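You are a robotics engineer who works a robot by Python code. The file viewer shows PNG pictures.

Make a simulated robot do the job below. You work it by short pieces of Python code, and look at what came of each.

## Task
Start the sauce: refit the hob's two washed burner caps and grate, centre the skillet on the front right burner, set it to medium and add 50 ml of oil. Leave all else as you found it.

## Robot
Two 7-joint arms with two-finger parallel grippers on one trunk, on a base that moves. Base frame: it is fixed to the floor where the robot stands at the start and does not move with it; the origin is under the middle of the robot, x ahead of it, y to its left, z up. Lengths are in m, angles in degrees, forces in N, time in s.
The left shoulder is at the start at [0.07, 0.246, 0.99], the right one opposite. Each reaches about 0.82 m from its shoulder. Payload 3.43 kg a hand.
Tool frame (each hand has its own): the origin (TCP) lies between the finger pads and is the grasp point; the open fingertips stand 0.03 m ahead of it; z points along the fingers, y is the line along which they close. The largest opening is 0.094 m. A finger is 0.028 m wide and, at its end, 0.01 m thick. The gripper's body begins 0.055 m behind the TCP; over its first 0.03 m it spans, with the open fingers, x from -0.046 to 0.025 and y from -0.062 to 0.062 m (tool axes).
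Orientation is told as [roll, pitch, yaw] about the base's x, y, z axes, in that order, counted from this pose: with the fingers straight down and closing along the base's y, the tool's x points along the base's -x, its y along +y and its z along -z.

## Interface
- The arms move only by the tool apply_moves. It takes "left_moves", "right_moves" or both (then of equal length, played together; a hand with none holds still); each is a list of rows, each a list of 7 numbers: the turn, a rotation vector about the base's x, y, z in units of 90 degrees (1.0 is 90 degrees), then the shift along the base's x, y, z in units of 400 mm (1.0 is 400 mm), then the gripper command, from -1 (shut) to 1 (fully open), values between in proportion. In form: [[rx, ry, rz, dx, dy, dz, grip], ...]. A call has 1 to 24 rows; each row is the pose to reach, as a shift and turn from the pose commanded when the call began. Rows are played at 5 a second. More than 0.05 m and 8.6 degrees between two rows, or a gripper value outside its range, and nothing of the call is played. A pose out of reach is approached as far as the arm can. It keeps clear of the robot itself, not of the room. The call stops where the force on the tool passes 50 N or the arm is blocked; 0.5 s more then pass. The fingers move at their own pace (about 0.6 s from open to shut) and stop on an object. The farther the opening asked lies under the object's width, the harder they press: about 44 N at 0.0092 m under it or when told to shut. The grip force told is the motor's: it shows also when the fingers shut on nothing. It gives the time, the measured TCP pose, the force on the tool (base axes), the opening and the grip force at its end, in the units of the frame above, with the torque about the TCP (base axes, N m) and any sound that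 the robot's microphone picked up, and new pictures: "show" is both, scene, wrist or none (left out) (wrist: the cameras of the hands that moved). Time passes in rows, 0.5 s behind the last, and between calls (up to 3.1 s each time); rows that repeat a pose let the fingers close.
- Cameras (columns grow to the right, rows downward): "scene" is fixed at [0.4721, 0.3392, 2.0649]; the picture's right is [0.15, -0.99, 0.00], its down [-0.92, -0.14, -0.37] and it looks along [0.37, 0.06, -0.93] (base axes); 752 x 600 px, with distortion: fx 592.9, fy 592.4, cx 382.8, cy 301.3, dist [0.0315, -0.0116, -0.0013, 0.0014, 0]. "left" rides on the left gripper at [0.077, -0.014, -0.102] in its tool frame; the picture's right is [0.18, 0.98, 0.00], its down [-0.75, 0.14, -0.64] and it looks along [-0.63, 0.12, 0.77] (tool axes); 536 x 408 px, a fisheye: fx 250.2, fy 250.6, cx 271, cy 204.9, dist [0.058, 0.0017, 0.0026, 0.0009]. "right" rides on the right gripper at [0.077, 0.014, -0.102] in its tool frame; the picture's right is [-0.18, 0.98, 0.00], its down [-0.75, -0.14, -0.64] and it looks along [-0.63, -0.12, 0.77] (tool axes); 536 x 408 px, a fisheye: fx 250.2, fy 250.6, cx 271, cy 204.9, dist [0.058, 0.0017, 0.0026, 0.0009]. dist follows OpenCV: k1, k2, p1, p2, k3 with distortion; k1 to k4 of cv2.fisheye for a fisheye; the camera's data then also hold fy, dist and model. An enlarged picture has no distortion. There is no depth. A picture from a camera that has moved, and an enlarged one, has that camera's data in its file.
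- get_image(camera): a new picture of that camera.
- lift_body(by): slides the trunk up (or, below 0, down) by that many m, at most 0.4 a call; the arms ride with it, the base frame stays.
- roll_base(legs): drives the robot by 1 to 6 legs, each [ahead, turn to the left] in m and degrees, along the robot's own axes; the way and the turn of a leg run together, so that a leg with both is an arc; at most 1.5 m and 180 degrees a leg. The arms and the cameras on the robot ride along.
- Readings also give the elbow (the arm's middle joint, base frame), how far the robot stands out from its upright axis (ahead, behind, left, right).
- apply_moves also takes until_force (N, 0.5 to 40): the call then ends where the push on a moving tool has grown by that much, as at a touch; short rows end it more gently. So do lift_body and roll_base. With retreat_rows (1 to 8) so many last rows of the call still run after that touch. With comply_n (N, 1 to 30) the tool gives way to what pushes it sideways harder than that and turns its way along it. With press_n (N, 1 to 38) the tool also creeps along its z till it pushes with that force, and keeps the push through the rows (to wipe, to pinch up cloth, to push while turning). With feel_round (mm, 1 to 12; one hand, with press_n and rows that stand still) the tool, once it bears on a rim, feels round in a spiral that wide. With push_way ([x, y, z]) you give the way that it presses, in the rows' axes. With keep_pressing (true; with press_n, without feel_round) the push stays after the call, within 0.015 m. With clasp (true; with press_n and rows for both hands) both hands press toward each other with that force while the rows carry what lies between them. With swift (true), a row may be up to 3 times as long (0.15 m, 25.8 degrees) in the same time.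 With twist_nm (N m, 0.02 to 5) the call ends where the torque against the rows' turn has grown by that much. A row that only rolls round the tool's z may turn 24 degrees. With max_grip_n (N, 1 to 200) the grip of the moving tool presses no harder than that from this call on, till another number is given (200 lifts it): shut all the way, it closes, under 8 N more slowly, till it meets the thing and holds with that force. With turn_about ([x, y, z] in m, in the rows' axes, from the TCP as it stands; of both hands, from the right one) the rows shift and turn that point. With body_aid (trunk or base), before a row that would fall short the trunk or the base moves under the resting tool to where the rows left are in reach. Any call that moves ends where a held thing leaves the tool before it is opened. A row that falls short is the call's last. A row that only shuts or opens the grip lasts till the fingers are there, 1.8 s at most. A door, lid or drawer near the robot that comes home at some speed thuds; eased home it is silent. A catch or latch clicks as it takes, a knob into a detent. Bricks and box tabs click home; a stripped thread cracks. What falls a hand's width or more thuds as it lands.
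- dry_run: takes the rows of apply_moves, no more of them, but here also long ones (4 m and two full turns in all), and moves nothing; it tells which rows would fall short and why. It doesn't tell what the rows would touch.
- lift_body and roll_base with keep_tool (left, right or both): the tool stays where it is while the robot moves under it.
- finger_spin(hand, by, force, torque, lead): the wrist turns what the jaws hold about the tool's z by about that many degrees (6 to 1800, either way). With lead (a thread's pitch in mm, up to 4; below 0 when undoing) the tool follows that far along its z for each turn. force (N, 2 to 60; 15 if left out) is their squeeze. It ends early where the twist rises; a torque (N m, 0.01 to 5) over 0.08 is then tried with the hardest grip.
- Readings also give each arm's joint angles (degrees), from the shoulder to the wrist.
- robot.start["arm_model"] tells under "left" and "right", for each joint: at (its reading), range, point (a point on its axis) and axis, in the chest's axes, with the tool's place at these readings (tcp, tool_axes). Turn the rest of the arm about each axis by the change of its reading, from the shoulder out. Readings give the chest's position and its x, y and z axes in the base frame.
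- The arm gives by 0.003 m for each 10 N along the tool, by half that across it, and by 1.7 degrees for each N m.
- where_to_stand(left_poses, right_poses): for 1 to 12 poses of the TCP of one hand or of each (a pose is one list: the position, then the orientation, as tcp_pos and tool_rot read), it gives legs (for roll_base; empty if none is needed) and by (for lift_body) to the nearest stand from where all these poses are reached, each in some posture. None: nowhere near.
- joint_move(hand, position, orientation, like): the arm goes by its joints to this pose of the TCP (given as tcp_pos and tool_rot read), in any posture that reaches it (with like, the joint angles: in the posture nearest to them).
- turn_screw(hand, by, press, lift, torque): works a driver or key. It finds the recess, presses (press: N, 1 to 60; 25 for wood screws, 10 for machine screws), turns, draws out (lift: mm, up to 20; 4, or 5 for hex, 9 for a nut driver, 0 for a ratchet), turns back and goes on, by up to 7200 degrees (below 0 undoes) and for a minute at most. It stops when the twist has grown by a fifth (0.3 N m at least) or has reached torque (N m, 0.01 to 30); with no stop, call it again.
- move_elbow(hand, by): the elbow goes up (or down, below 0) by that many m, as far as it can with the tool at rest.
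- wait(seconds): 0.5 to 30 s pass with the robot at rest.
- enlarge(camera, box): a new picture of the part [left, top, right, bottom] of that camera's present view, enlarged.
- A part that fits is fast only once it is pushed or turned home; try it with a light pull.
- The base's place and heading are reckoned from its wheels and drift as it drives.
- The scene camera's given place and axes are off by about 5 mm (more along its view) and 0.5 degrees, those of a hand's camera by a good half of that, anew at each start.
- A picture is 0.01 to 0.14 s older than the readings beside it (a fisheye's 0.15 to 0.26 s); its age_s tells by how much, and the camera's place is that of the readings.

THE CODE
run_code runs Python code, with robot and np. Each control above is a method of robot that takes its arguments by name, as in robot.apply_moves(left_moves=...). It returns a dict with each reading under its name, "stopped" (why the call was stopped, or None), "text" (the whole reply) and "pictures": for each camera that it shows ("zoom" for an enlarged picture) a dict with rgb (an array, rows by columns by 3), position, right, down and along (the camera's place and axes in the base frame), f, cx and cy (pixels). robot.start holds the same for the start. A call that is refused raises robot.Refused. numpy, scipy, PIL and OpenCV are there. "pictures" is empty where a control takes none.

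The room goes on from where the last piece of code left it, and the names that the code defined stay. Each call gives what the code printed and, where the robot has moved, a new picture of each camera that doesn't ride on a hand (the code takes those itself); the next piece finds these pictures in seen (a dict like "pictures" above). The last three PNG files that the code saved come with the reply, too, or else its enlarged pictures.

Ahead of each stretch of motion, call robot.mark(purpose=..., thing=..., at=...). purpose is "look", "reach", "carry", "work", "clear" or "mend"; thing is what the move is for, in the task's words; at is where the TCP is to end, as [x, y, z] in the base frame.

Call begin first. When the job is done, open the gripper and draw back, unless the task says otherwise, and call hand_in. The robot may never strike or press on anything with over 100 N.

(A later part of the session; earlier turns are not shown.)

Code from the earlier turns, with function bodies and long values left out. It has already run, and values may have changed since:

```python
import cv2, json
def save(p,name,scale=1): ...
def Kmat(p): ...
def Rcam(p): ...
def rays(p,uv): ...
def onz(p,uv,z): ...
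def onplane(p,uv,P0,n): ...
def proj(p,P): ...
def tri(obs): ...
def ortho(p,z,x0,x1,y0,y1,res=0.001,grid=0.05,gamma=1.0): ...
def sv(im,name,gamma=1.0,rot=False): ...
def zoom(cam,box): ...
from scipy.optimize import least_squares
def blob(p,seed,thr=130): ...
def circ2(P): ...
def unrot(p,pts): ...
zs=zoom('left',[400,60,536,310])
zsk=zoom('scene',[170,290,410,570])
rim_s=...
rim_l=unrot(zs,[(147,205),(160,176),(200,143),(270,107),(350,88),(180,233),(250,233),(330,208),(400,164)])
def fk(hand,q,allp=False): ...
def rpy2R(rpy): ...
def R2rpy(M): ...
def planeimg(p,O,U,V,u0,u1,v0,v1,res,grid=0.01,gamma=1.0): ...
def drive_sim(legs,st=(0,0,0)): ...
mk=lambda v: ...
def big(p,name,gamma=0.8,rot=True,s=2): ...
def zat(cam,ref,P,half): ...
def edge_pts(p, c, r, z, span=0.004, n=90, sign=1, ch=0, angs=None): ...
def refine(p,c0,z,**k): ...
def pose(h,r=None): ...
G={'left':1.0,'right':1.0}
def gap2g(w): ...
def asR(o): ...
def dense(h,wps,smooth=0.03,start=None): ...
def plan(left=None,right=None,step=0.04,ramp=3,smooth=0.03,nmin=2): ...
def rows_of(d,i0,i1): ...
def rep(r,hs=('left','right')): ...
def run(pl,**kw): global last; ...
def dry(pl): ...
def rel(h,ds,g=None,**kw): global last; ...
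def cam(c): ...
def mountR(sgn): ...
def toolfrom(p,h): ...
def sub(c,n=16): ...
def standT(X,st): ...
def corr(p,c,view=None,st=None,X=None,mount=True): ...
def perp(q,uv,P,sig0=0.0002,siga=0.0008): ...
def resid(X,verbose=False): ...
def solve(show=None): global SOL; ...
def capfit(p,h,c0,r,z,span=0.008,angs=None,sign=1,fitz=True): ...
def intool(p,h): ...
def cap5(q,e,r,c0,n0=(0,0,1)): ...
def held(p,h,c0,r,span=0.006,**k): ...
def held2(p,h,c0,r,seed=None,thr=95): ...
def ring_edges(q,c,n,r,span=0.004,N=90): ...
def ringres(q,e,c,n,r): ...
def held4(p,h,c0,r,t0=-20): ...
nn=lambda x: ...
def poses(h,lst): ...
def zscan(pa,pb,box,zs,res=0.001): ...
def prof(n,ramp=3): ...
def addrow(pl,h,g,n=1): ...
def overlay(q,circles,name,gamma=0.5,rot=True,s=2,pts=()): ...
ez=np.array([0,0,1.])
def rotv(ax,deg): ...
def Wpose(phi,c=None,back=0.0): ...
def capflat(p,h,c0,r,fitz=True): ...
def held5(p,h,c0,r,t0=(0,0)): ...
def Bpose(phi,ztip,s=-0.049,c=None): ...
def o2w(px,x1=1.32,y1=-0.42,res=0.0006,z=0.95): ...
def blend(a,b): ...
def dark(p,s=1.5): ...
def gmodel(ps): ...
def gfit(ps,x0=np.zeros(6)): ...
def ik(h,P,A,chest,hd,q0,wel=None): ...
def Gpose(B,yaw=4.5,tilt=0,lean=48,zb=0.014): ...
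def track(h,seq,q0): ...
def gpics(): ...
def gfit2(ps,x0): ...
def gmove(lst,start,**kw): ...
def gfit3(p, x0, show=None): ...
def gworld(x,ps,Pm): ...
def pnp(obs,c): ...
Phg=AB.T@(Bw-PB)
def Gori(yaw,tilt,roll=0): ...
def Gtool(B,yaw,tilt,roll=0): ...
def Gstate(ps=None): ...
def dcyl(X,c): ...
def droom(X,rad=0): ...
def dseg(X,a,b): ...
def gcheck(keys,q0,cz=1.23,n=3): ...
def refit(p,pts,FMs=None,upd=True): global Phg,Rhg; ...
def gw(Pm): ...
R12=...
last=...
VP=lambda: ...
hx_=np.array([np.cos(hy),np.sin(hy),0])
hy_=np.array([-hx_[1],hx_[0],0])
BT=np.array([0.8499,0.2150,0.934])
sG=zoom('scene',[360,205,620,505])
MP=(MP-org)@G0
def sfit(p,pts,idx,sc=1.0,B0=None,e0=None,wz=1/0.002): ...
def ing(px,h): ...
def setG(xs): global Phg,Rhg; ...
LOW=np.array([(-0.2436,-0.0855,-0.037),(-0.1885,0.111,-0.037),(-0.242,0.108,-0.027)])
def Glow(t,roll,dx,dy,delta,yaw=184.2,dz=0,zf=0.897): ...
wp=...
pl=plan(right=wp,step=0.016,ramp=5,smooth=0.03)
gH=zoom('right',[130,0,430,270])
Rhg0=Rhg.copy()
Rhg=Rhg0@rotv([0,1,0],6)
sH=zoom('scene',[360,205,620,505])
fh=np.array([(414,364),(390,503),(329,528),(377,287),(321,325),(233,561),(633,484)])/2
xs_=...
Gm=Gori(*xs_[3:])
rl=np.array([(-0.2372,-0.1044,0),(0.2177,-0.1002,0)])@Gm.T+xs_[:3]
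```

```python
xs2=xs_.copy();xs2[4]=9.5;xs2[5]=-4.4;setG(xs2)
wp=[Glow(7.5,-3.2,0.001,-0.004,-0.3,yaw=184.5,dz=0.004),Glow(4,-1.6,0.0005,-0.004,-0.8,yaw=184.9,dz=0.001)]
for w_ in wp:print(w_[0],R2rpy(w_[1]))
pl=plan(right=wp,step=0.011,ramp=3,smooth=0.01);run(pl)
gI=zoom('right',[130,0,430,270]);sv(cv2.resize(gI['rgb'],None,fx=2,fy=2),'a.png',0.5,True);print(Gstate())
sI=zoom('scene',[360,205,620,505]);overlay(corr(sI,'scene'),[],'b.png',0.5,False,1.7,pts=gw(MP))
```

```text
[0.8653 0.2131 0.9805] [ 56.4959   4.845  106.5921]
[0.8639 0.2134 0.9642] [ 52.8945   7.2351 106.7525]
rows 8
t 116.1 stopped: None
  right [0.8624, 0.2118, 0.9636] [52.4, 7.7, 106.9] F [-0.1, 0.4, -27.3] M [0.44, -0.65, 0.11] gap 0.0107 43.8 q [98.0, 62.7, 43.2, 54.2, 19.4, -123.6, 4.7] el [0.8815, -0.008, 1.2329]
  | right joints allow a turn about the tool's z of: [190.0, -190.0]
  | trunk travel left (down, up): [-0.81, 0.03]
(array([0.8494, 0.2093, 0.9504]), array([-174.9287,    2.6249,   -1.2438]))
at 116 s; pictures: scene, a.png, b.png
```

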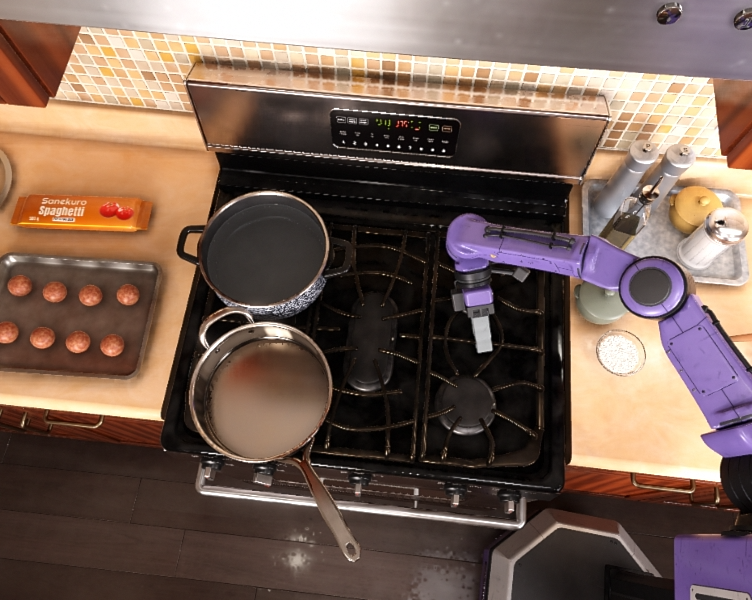

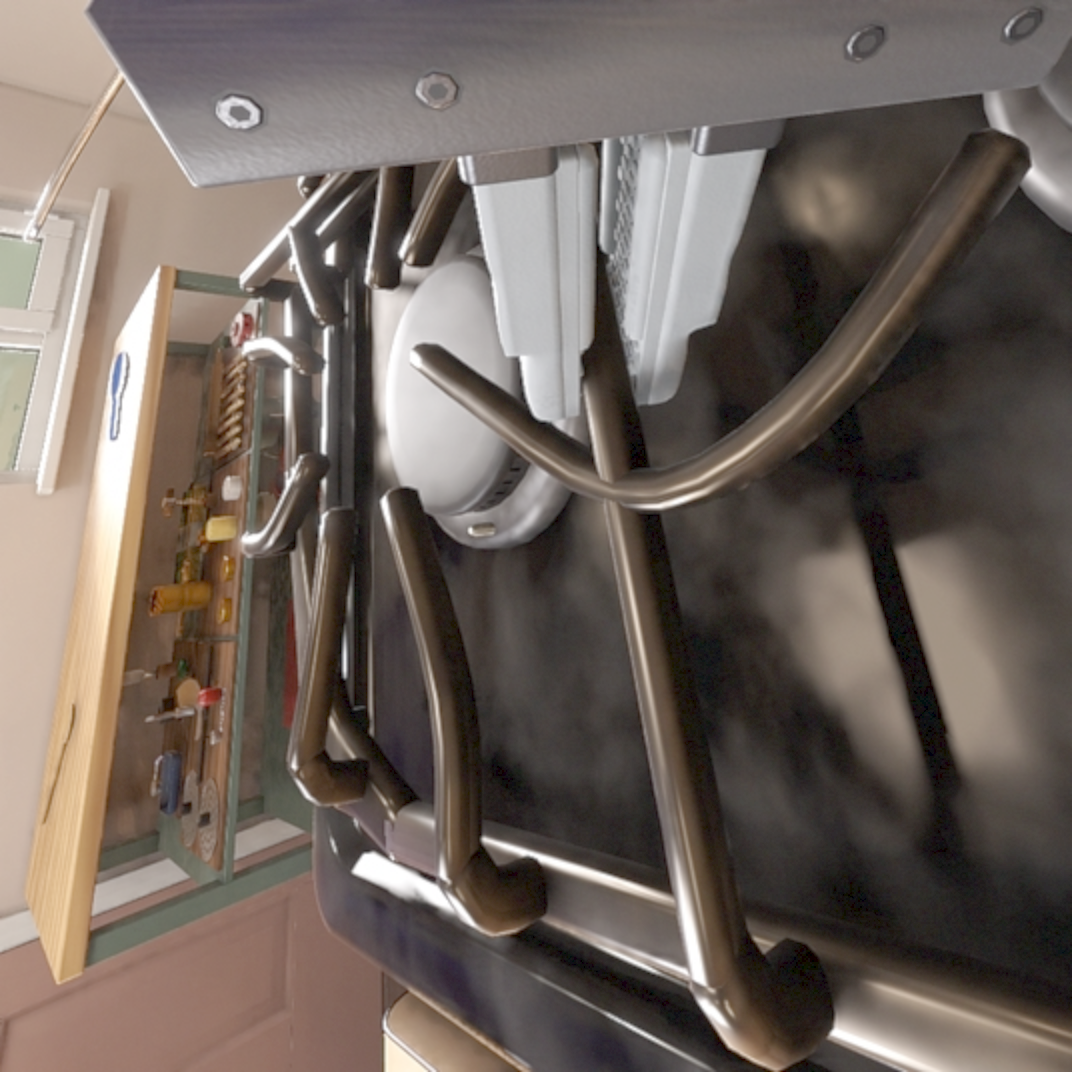

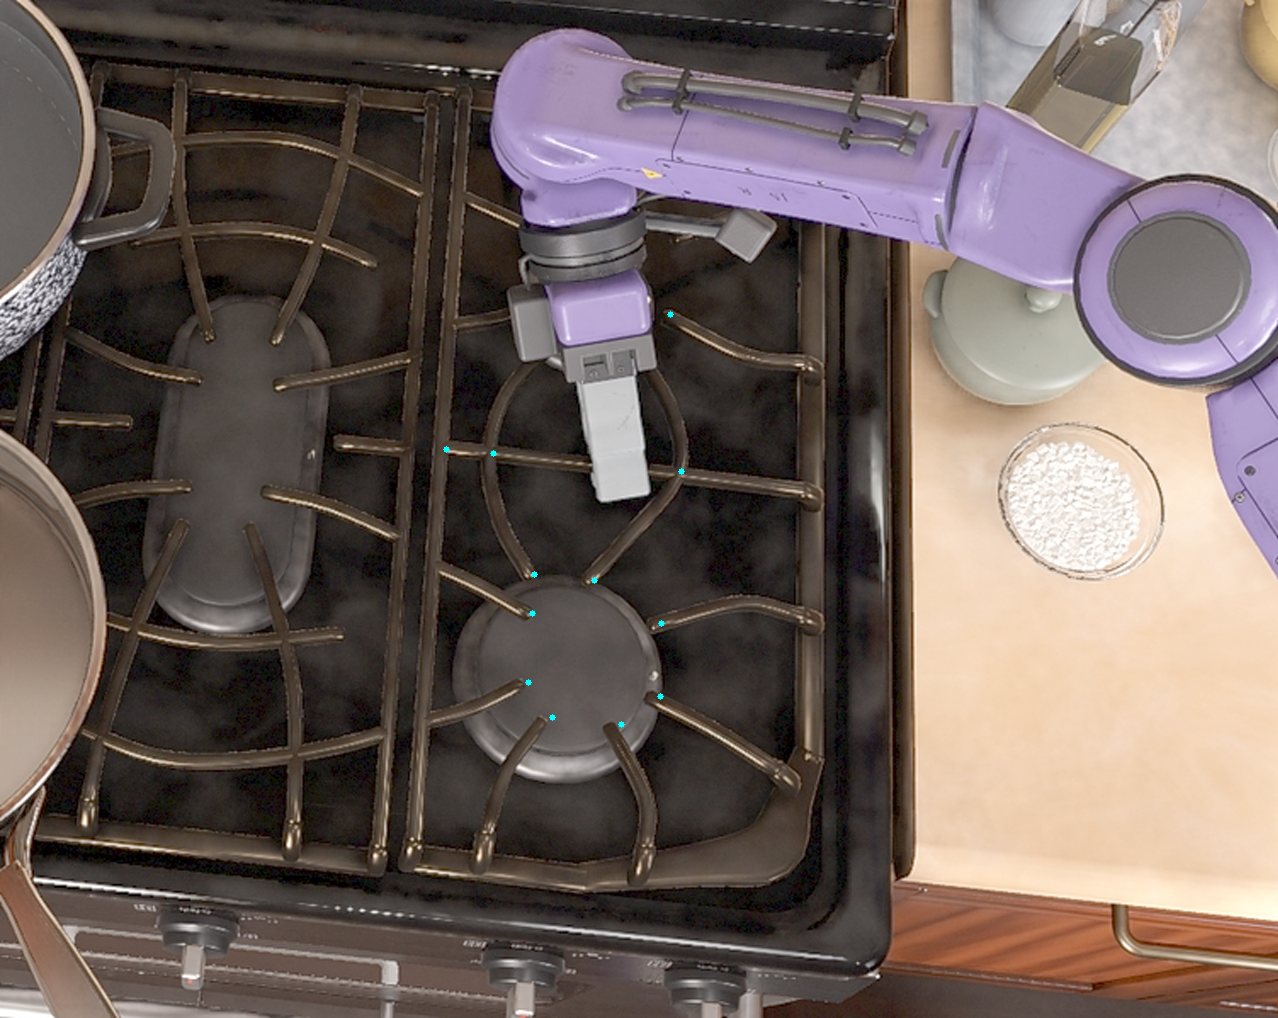

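```python
Bn,en=Gstate();P0,A0=pose('right')
def gp(B,dyaw,dt,dr):
    A=rotv(ez,dyaw)@rotv(hy_,dt)@rotv(-hx_,dr)@A0;return B-A@Phg,A
wp=[gp(Bn+hy_*0.0045+[0,0,-0.004],0.1,-0.6,0.6),gp(Bn+hy_*0.005+[0,0,-0.013],0.1,-1.7,1.6),gp(Bn+hy_*0.005+[0,0,-0.026],0.1,-2,1.8)]
print([Gstate(w_) for w_ in wp])
pl=plan(right=wp,step=0.003,ramp=1,smooth=0.003);run(pl,until_force=23)
gJ=zoom('right',[130,0,430,270]);sv(cv2.resize(gJ['rgb'],None,fx=2,fy=2),'a.png',0.5,True);print(Gstate())
sJ=zoom('scene',[360,205,620,505]);overlay(corr(sJ,'scene'),[],'b.png',0.5,False,1.7)
```

```text
[(array([0.849 , 0.2138, 0.9464]), array([-174.8563,    2.0287,   -0.6396])), (array([0.849 , 0.2143, 0.9374]), array([-174.9024,    0.9343,    0.3667])), (array([0.849 , 0.2143, 0.9244]), array([-174.9116,    0.6353,    0.5681]))]
rows 11
t 118.6 stopped: stopped in row 10 (right hand): the force on the tool changed by as much as was asked; the commanded pose now lies on the row's line, as far along as the tool got
  right [0.8634, 0.2208, 0.9518] [51.2, 10.9, 106.6] F [-0.5, 1.4, -26.6] M [0.33, -0.47, 0.23] gap 0.0107 44.0 q [94.0, 57.7, 42.3, 47.7, 23.0, -126.1, 6.1] el [0.8707, 0.0109, 1.2191]
  | right joints allow a turn about the tool's z of: [180.0, -220.0]
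  | trunk travel left (down, up): [-0.811, 0.029]
  | stopped in row 10 (right hand): the force on the tool changed by as much as was asked; the commanded pose now lies on the row's line, as far along as the tool got
(array([0.8508, 0.2177, 0.9383]), array([-175.1214,    0.8121,    1.6482]))
at 119 s; pictures: scene, a.png, b.png
```

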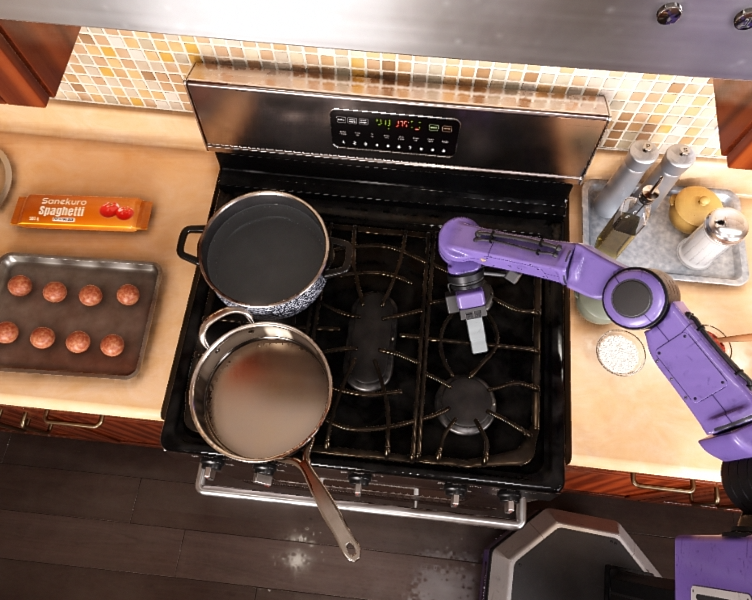

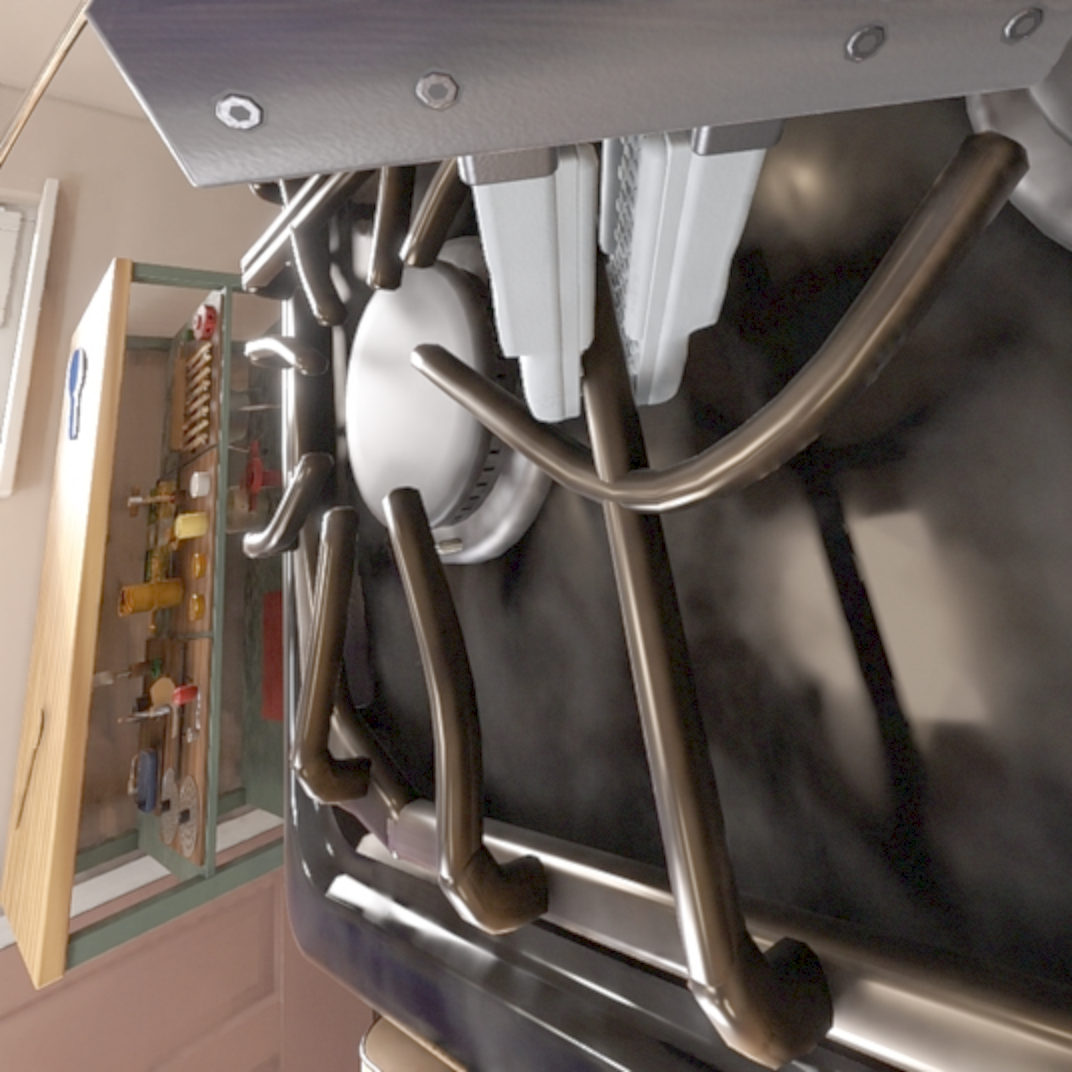

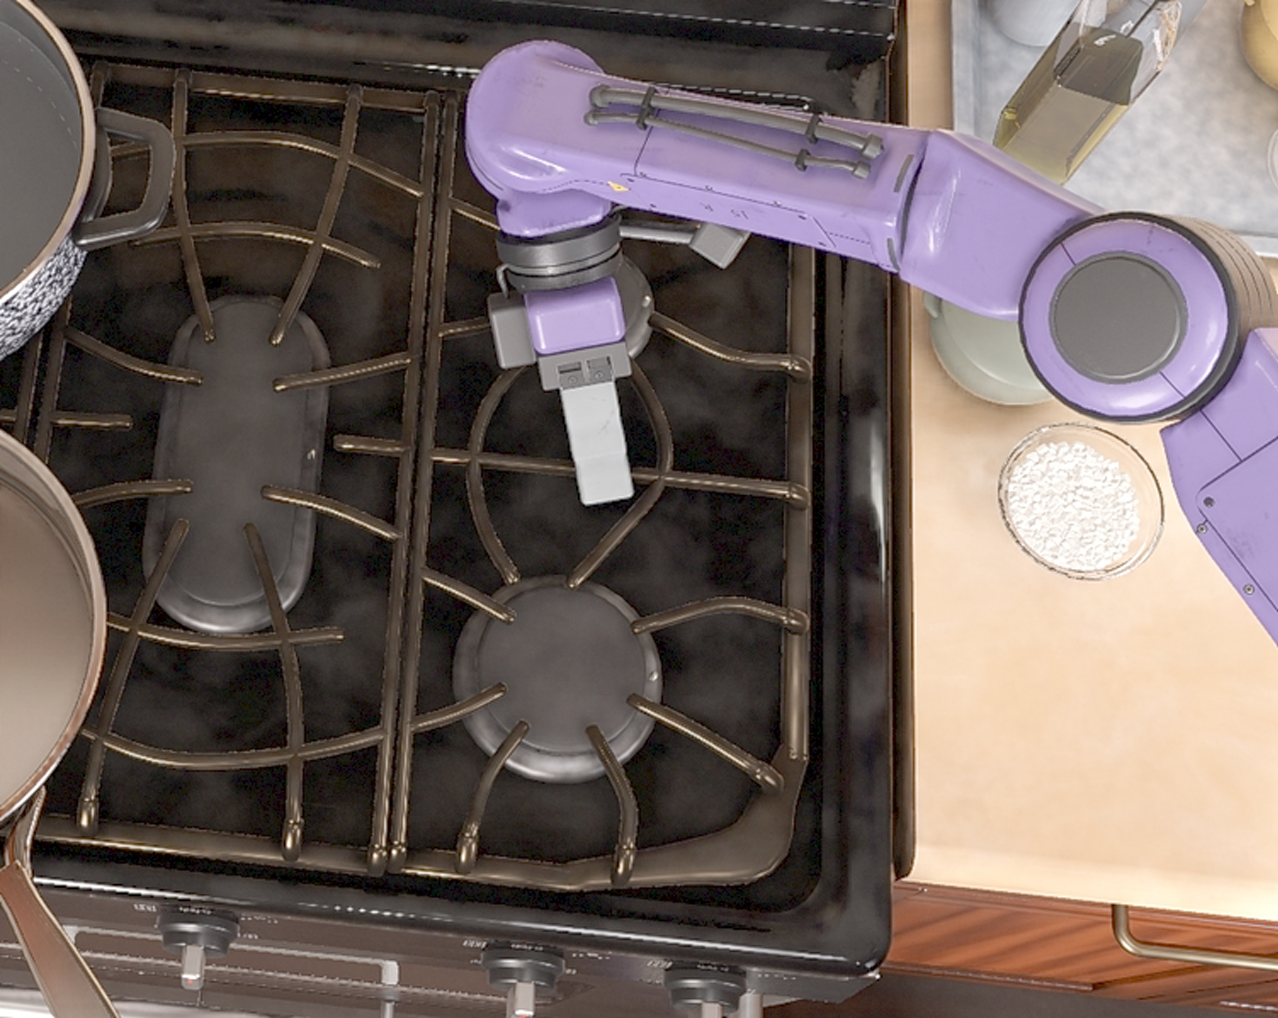

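```python
Bn,en=Gstate();P0,A0=pose('right');go=gap2g(0.022)
lst=[(*gp(Bn-hy_*0.001+[0,0,-0.002],0,-0.2,-0.5),-1.0),(*gp(Bn-hy_*0.0015+[0,0,-0.005],0,-0.4,-1.0),-1.0),(*gp(Bn-hy_*0.0015+[0,0,-0.007],0,-0.5,-1.2),-1.0),(*gp(Bn-hy_*0.0015+[0,0,-0.007],0,-0.5,-1.2),go)]
run(poses('right',lst))
gK=zoom('right',[130,0,430,270]);sv(cv2.resize(gK['rgb'],None,fx=2,fy=2),'a.png',0.5,True);print(Gstate())
sK=zoom('scene',[360,205,620,505]);overlay(corr(sK,'scene'),[],'b.png',0.5,False,1.7)
```

```text
rows 4
t 119.9 stopped: None
  right [0.8614, 0.219, 0.9491] [49.4, 8.7, 106.2] F [3.1, 3.5, 7.7] M [0.28, -0.46, 0.13] gap 0.0217 0.1 q [95.2, 59.2, 42.1, 50.3, 19.0, -121.1, 2.4] el [0.8731, 0.0078, 1.2231]
  | right joints allow a turn about the tool's z of: [190.0, -190.0]
  | trunk travel left (down, up): [-0.811, 0.029]
(array([0.8491, 0.2165, 0.9352]), array([-175.2078,   -0.4849,   -0.8625]))
at 120 s; pictures: scene, a.png, b.png
```

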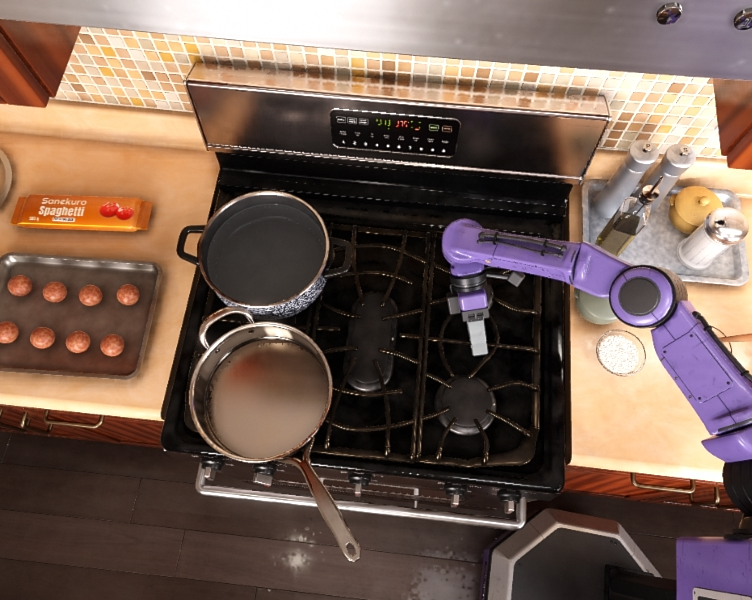

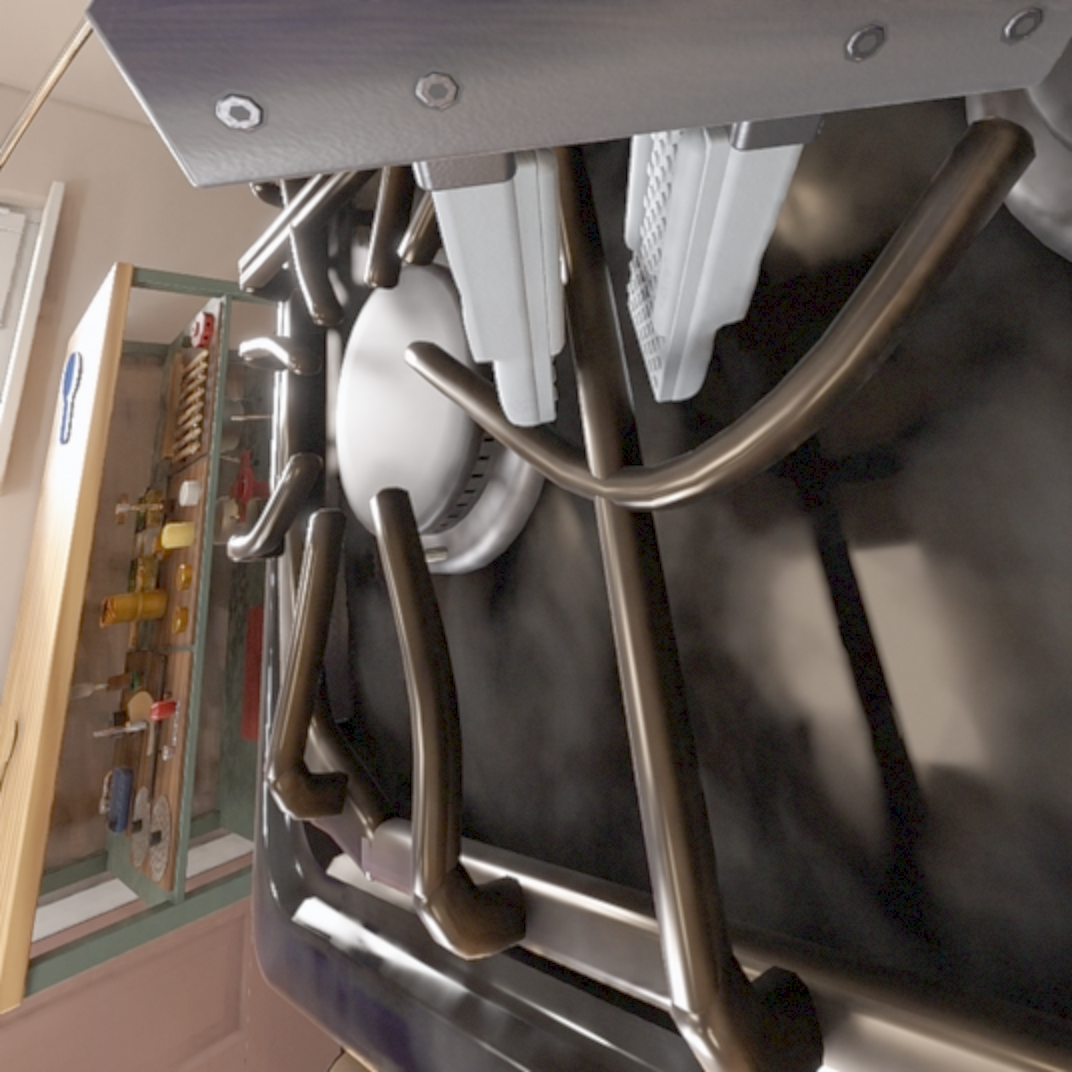

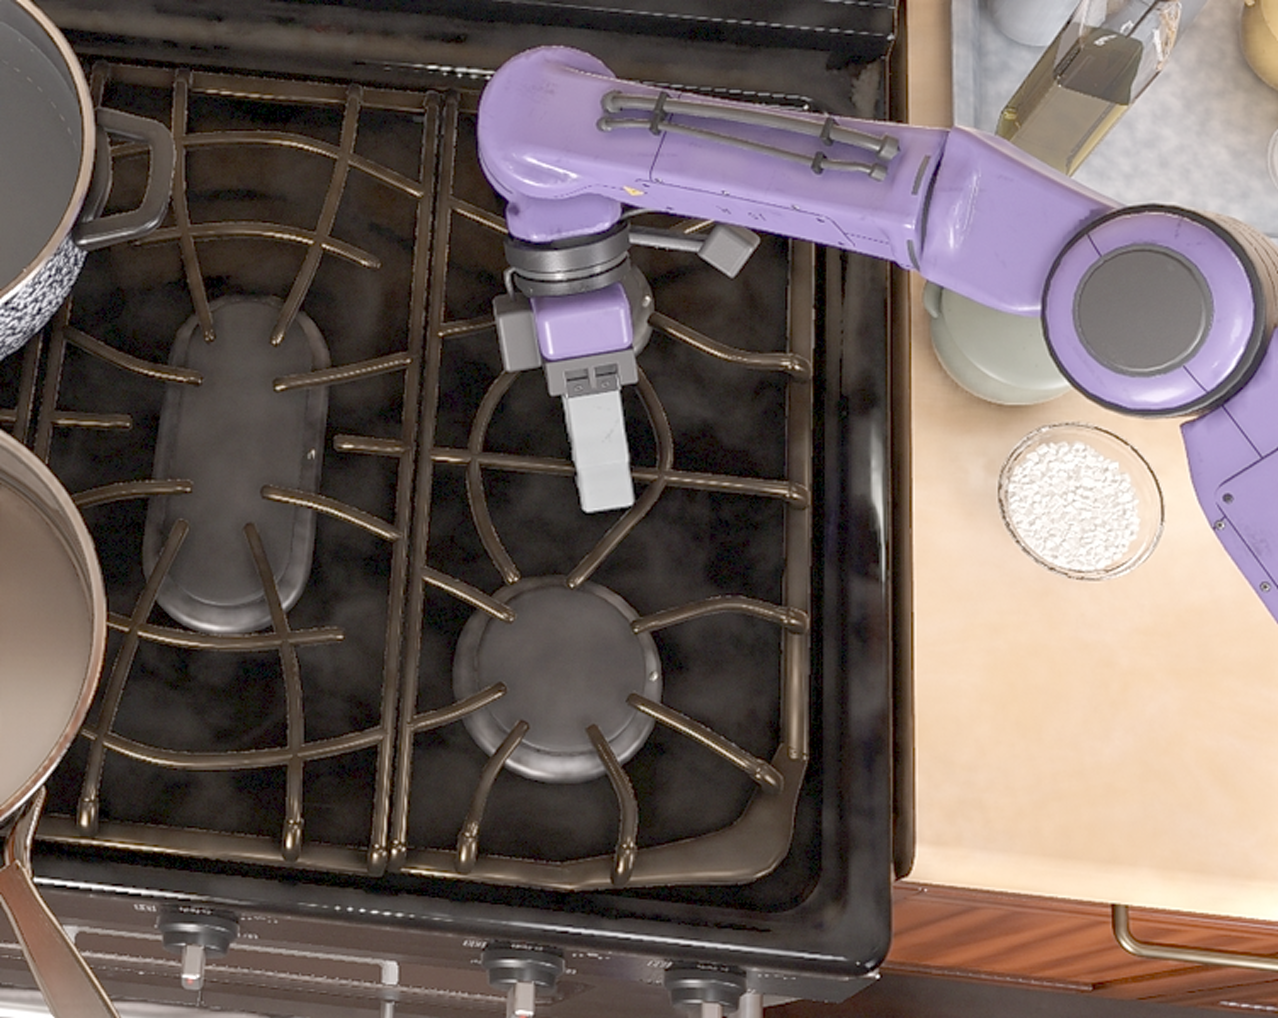

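```python
L12=cam('left');hz=zat('left',L12,(0.56,0.49,1.02),38);sv(cv2.resize(hz['rgb'],None,fx=2,fy=2,interpolation=cv2.INTER_CUBIC),'a.png',0.6,True)
hs=zoom('scene',[250,425,390,570]);qh=corr(hs,'scene');qs=corr(zs,'left','L1',0);qk=corr(zsk,'scene')
neck=tri([(qk,[(404,368)]),(qs,unrot(zs,[(304,236)]))]);print('neck',neck,'hole',SOL['hole'])
def f(x): return np.r_[np.hypot(*(onz(qk,rim_s,x[2])[:,:2]-x[:2]).T)-x[3],np.hypot(*(onz(qs,rim_l,x[2])[:,:2]-x[:2]).T)-x[3]]
s=least_squares(f,[0.68,0.6,1.01,0.128]);PAN=s.x;print(PAN,np.abs(s.fun).mean())
hd=SOL['hole']-neck[0];print(np.degrees(np.arctan2(hd[1],hd[0])),np.degrees(np.arctan2(hd[2],np.hypot(*hd[:2]))),np.degrees(np.arctan2(*(SOL['hole'][:2]-PAN[:2])[::-1])),np.hypot(*(neck[0][:2]-PAN[:2])),np.hypot(*(SOL['hole'][:2]-PAN[:2])))
U=hd/np.linalg.norm(hd);V=np.cross(U,ez);V/=np.linalg.norm(V)
sv(planeimg(qh,neck[0],U,V,-0.06,0.2,-0.06,0.06,0.0002,gamma=0.6),'b.png')
Uh=U*[1,1,0];Uh/=np.linalg.norm(Uh)
sv(np.vstack([planeimg(qs,np.r_[PAN[:2],1.0],Uh,-ez,0.10,0.36,-0.08,0.06,0.00025,gamma=0.5),planeimg(corr(R12,'right'),np.r_[PAN[:2],1.0],Uh,-ez,0.10,0.36,-0.08,0.06,0.00025,gamma=0.5)]),'c.png')
```

```text
neck (array([0.5642, 0.4957, 1.0137]), [0.0007, 0.0007]) hole [0.4445 0.3886 1.0514]
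[0.6724 0.5973 1.0141 0.1254] 0.001116437861656274
-138.1813236950926 13.213514558130736 -137.52820759312348 0.148429075233541 0.3090300493798832
at 120 s; pictures: a.png, b.png, c.png
```

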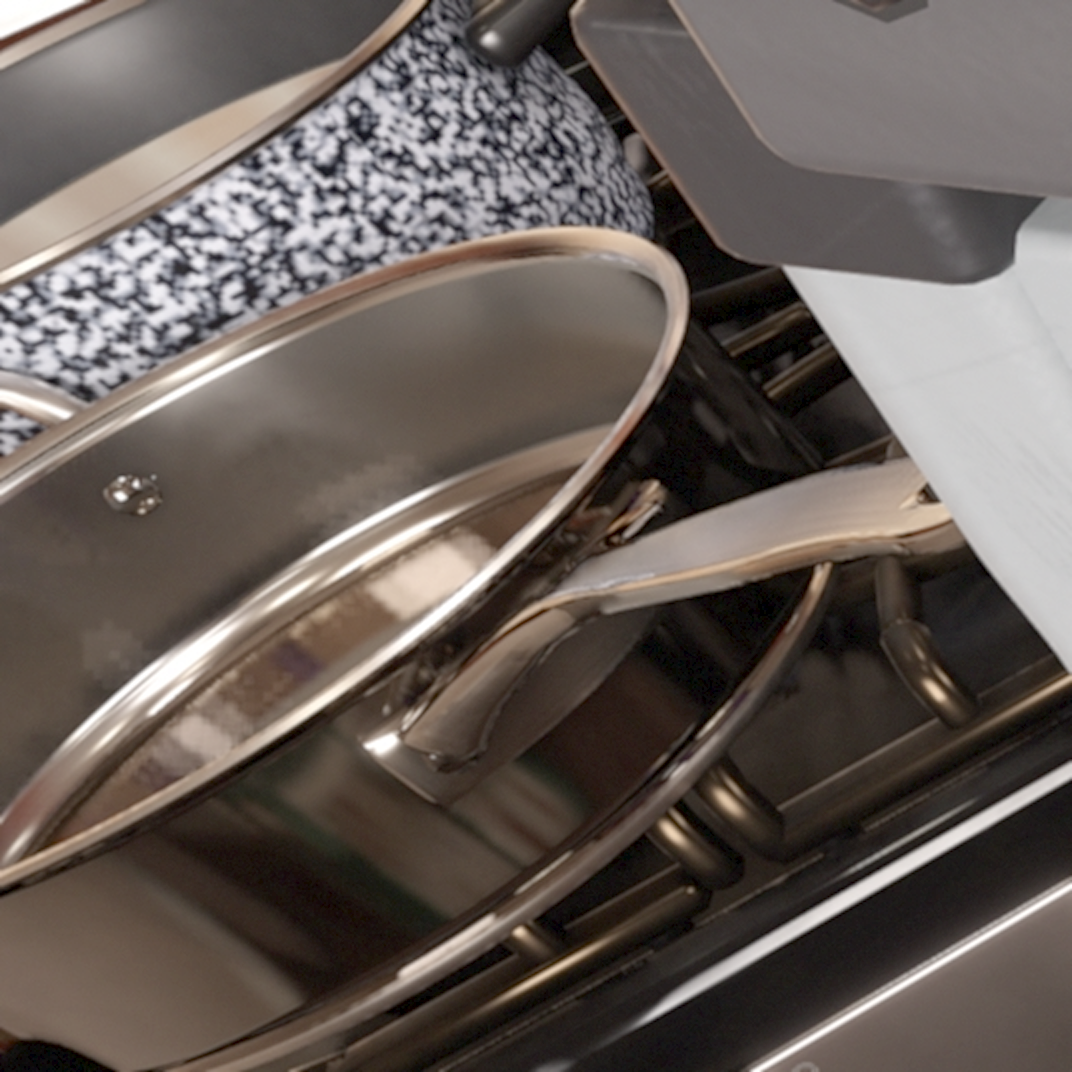

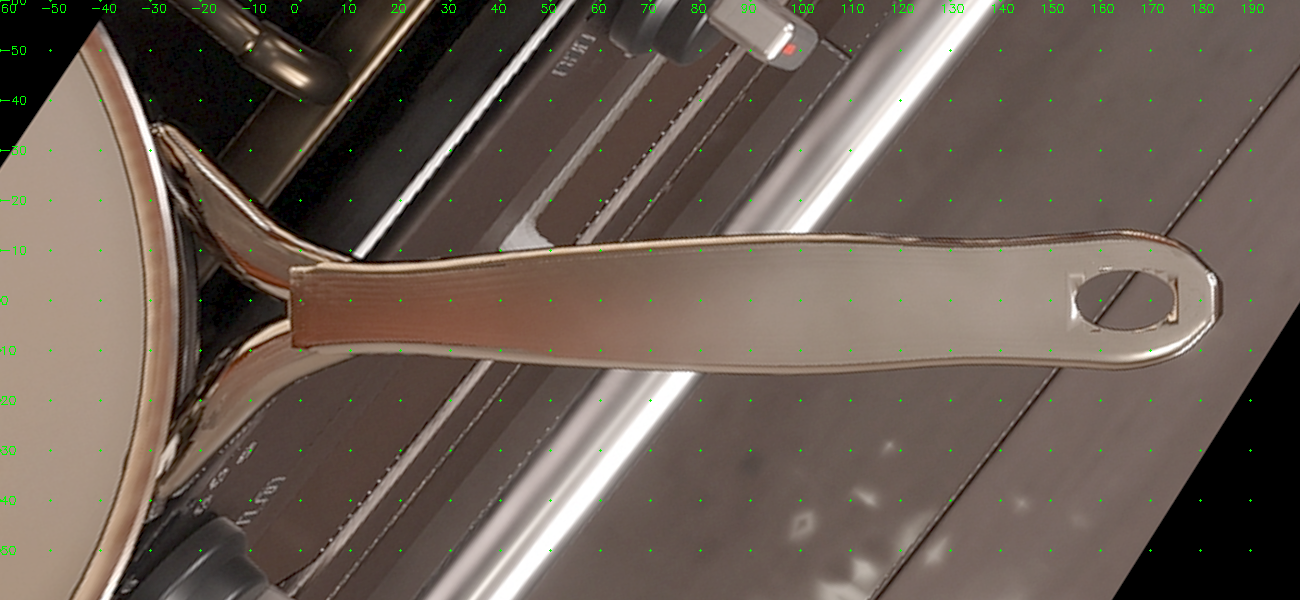

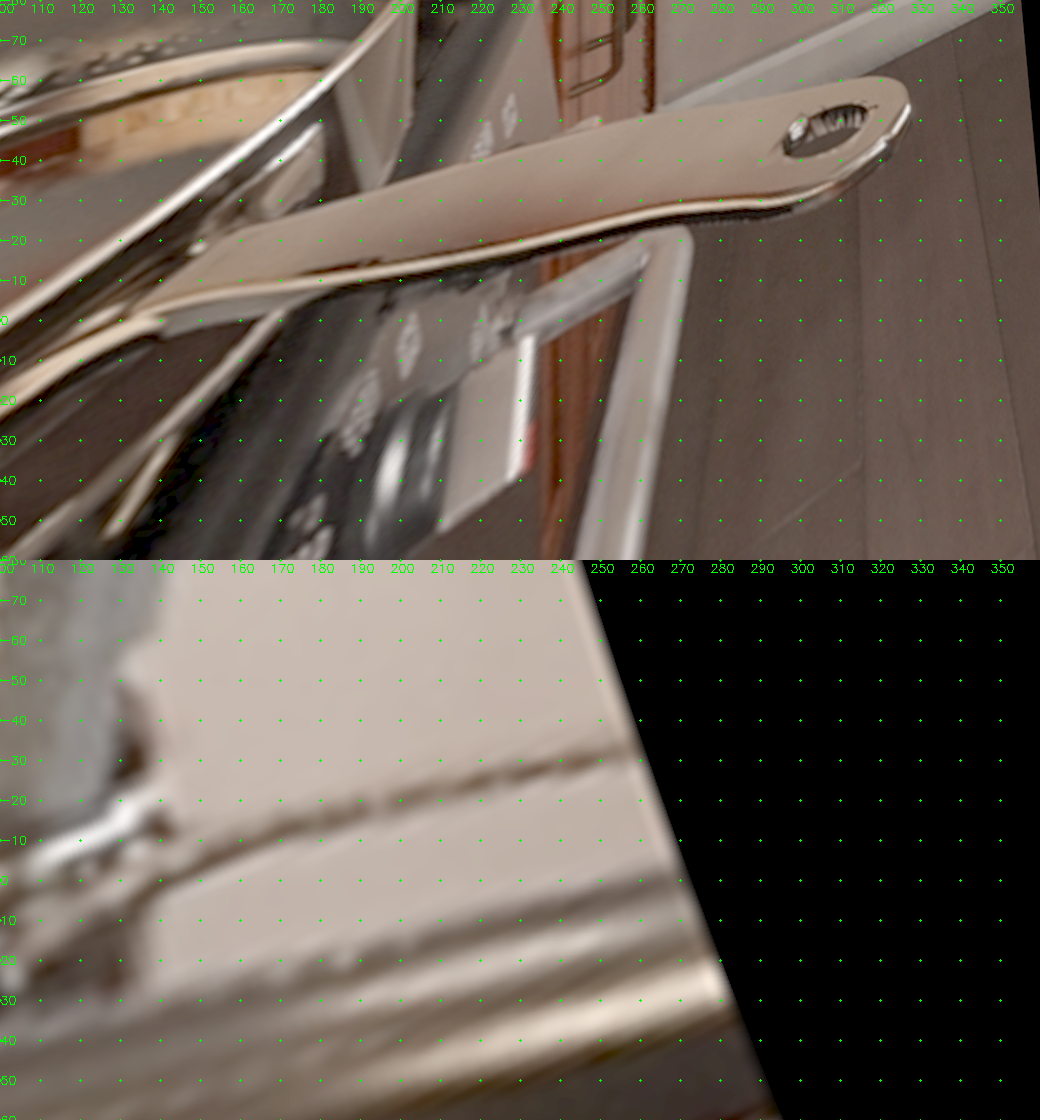

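```python
Pq=np.array([0.8496,0.2122,1.1004])+[0.002,0.001,0];Aq=rpy2R([73.4,0.3,101.5])
sv(planeimg(corr(sG,'scene'),Pq+Aq[:,1]*0.022,Aq[:,2],Aq[:,0],-0.23,0.05,-0.08,0.12,0.00025,gamma=0.6),'a.png')
CH=np.array([0.383,-0.2255,1.23]);HD=89.4
def look(az,pitch,roll=0):
    # fingers along azimuth az, pitched down; camera (tool +x) on top, then rolled about the fingers
    z=rotv(ez,az)@rotv([0,1,0],pitch)@[1,0,0];x=rotv(ez,az)@rotv([0,1,0],pitch)@[0,0,1];return rotv(z,roll)@np.c_[x,np.cross(z,x),z]
HP=np.array([(x,y,z) for x in (-0.014,0.014) for y in (-0.06,0.06) for z in (0.03,-0.02)]+[(x,y,z) for x in (-0.046,0.025) for y in (-0.055,0.055) for z in (-0.055,-0.11)]+[(0.095,y,z) for y in (-0.03,0.03) for z in (-0.09,-0.125)])
def acheck(h,pl,every=2,q0=None,hd=None):
    d=pl[h];q=np.array(q0 if q0 is not None else last[h+'_joint angles']);hd=HD if hd is None else hd
    for i in range(len(d['P'])):
        q,err,pts=ik(h,d['P'][i],d['A'][i],CH,hd,q)
        if i%every==every-1 or i==len(d['P'])-1:
            X=HP@d['A'][i].T+d['P'][i];print(i,d['P'][i].round(3),'e%.0f'%err,q.round(0),'el',pts[3].round(2),'wr',pts[5].round(2),'zmin %.3f'%X[:,2].min(),droom(X),'| arm',droom(np.vstack([np.linspace(pts[3],pts[5],6),pts[6]]),0.055))
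    return q
PC=PAN[:2].copy();Uh=np.array([np.cos(np.radians(-137.8)),np.sin(np.radians(-137.8)),0])
Hc=np.r_[PC,0]+Uh*0.175+[0,0,1.0165];Ask=look(42.2,51);Psk=Hc-Ask@[0,0,0.002];print(Psk,R2rpy(Ask))
P0,A0=pose('right')
BOT=np.array([1.12,-0.035])
plR=[(P0-A0[:,2]*0.035+[0,0,0.008],A0,G['right']),([0.93,0.17,1.05],rpy2R([5,0,135]),0.6),([0.99,0.02,1.09],look(-20,45),1.0),([1.02,-0.019,1.075],look(-9,17),1.0)]
plL=[([0.36,0.36,1.16],look(70,62),0.3),(Psk-Ask[:,2]*0.06,Ask,gap2g(0.05))]
pl=plan(left=plL,right=plR,step=0.048,ramp=2,smooth=0.025);acheck('right',pl);acheck('left',pl,3);dry(pl)
```

```text
[0.5419 0.4789 1.0181] [   0.    39.  -137.8]
1 [0.89  0.224 0.986] e0 [ 101.   60.   42.   48.   18. -127.    4.] el [0.87 0.   1.24] wr [1.01 0.28 1.12] zmin 0.921 guard 0.130 green 0.133 | arm guard 0.076 cab 0.138
3 [0.903 0.207 1.006] e0 [ 115.   71.   43.   66.   -9. -118.   -0.] el [ 0.9  -0.05  1.26] wr [0.99 0.26 1.17] zmin 0.948 guard 0.126 green 0.138 | arm guard 0.099 cab 0.108
5 [0.916 0.19  1.027] e0 [ 125.   83.   47.   81.  -30. -117.    0.] el [ 0.91 -0.1   1.25] wr [0.97 0.23 1.21] zmin 0.978 guard 0.126 green 0.142 | arm bottle 0.109 cab 0.112
7 [0.928 0.172 1.047] e0 [ 130.   94.   53.   95.  -46. -121.   -1.] el [ 0.92 -0.15  1.22] wr [0.94 0.19 1.24] zmin 1.011 green 0.112 guard 0.128 | arm bottle 0.104 cab 0.125
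9 [0.946 0.13  1.061] e0 [ 129.  101.   59.  105.  -50. -138.    4.] el [ 0.92 -0.17  1.2 ] wr [0.92 0.16 1.25] zmin 1.027 green 0.063 salt 0.115 | arm bottle 0.112 cab 0.130
11 [0.964 0.084 1.073] e0 [ 122.  107.   66.  115.  -51. -154.    9.] el [ 0.91 -0.2   1.19] wr [0.89 0.13 1.24] zmin 1.039 green 0.043 salt 0.097 | arm jar 0.108 bottle 0.127
13 [0.983 0.038 1.085] e0 [ 115.  115.   71.  125.  -59. -164.    6.] el [ 0.9  -0.25  1.18] wr [0.87 0.08 1.23] zmin 1.053 green 0.053 bottle 0.098 | arm jar 0.073 green 0.145
15 [1.    0.008 1.085] e0 [ 117.  124.   65.  133.  -88. -157.  -12.] el [ 0.88 -0.28  1.16] wr [0.85 0.05 1.2 ] zmin 1.056 green 0.056 bottle 0.073 | arm jar 0.034 green 0.117
17 [ 1.016 -0.013  1.077] e0 [ 103.  128.   64.  137. -121. -137.  -26.] el [ 0.87 -0.31  1.18] wr [0.84 0.02 1.15] zmin 1.053 green 0.054 bottle 0.058 | arm jar 0.051 green 0.078
19 [ 1.02  -0.019  1.075] e0 [  98.  129.   64.  137. -129. -133.  -26.] el [ 0.87 -0.32  1.19] wr [0.84 0.01 1.13] zmin 1.047 green 0.047 bottle 0.055 | arm jar 0.061 green 0.066
2 [0.155 0.277 1.159] e0 [ 112.   62.   83.  112.  -50. -101.  -63.] el [-0.1  -0.    1.29] wr [0.13 0.23 1.34] zmin 1.114 h1 0.233 h2 0.309 | arm h1 0.332 h2 0.403
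5 [0.219 0.303 1.159] e0 [109.  51.  86. 108. -57. -98. -74.] el [-0.07  0.04  1.3 ] wr [0.2  0.25 1.34] zmin 1.115 h1 0.171 h2 0.246 | arm h1 0.280 h2 0.348
8 [0.283 0.328 1.16 ] e0 [106.  40.  88. 102. -64. -95. -87.] el [-0.02  0.08  1.3 ] wr [0.26 0.26 1.33] zmin 1.119 h1 0.117 h2 0.184 | arm h1 0.235 h2 0.298
11 [0.346 0.354 1.16 ] e0 [ 103.   29.   90.   93.  -71.  -92. -102.] el [0.03 0.11 1.29] wr [0.32 0.27 1.33] zmin 1.125 h1 0.079 h2 0.134 | arm h1 0.198 h2 0.254
14 [0.421 0.397 1.122] e0 [  95.   17.   92.   79.  -81.  -79. -123.] el [0.08 0.13 1.26] wr [0.37 0.31 1.28] zmin 1.089 h1 0.035 h2 0.063 | arm h1 0.130 h2 0.176
17 [0.499 0.445 1.074] e0 [  86.    0.   96.   52.  -84.  -64. -154.] el [0.17 0.14 1.21] wr [0.42 0.36 1.22] zmin 1.041 h2 0.037 h1 0.046 | arm h1 0.065 h2 0.088
19 [0.514 0.454 1.065] e0 [  85.   -4.   97.   45.  -83.  -62. -162.] el [0.19 0.13 1.21] wr [0.43 0.37 1.21] zmin 1.033 h2 0.045 h1 0.046 | arm h1 0.055 h2 0.073
rows 20 every row is in reach
at 120 s; pictures: scene, a.png
```

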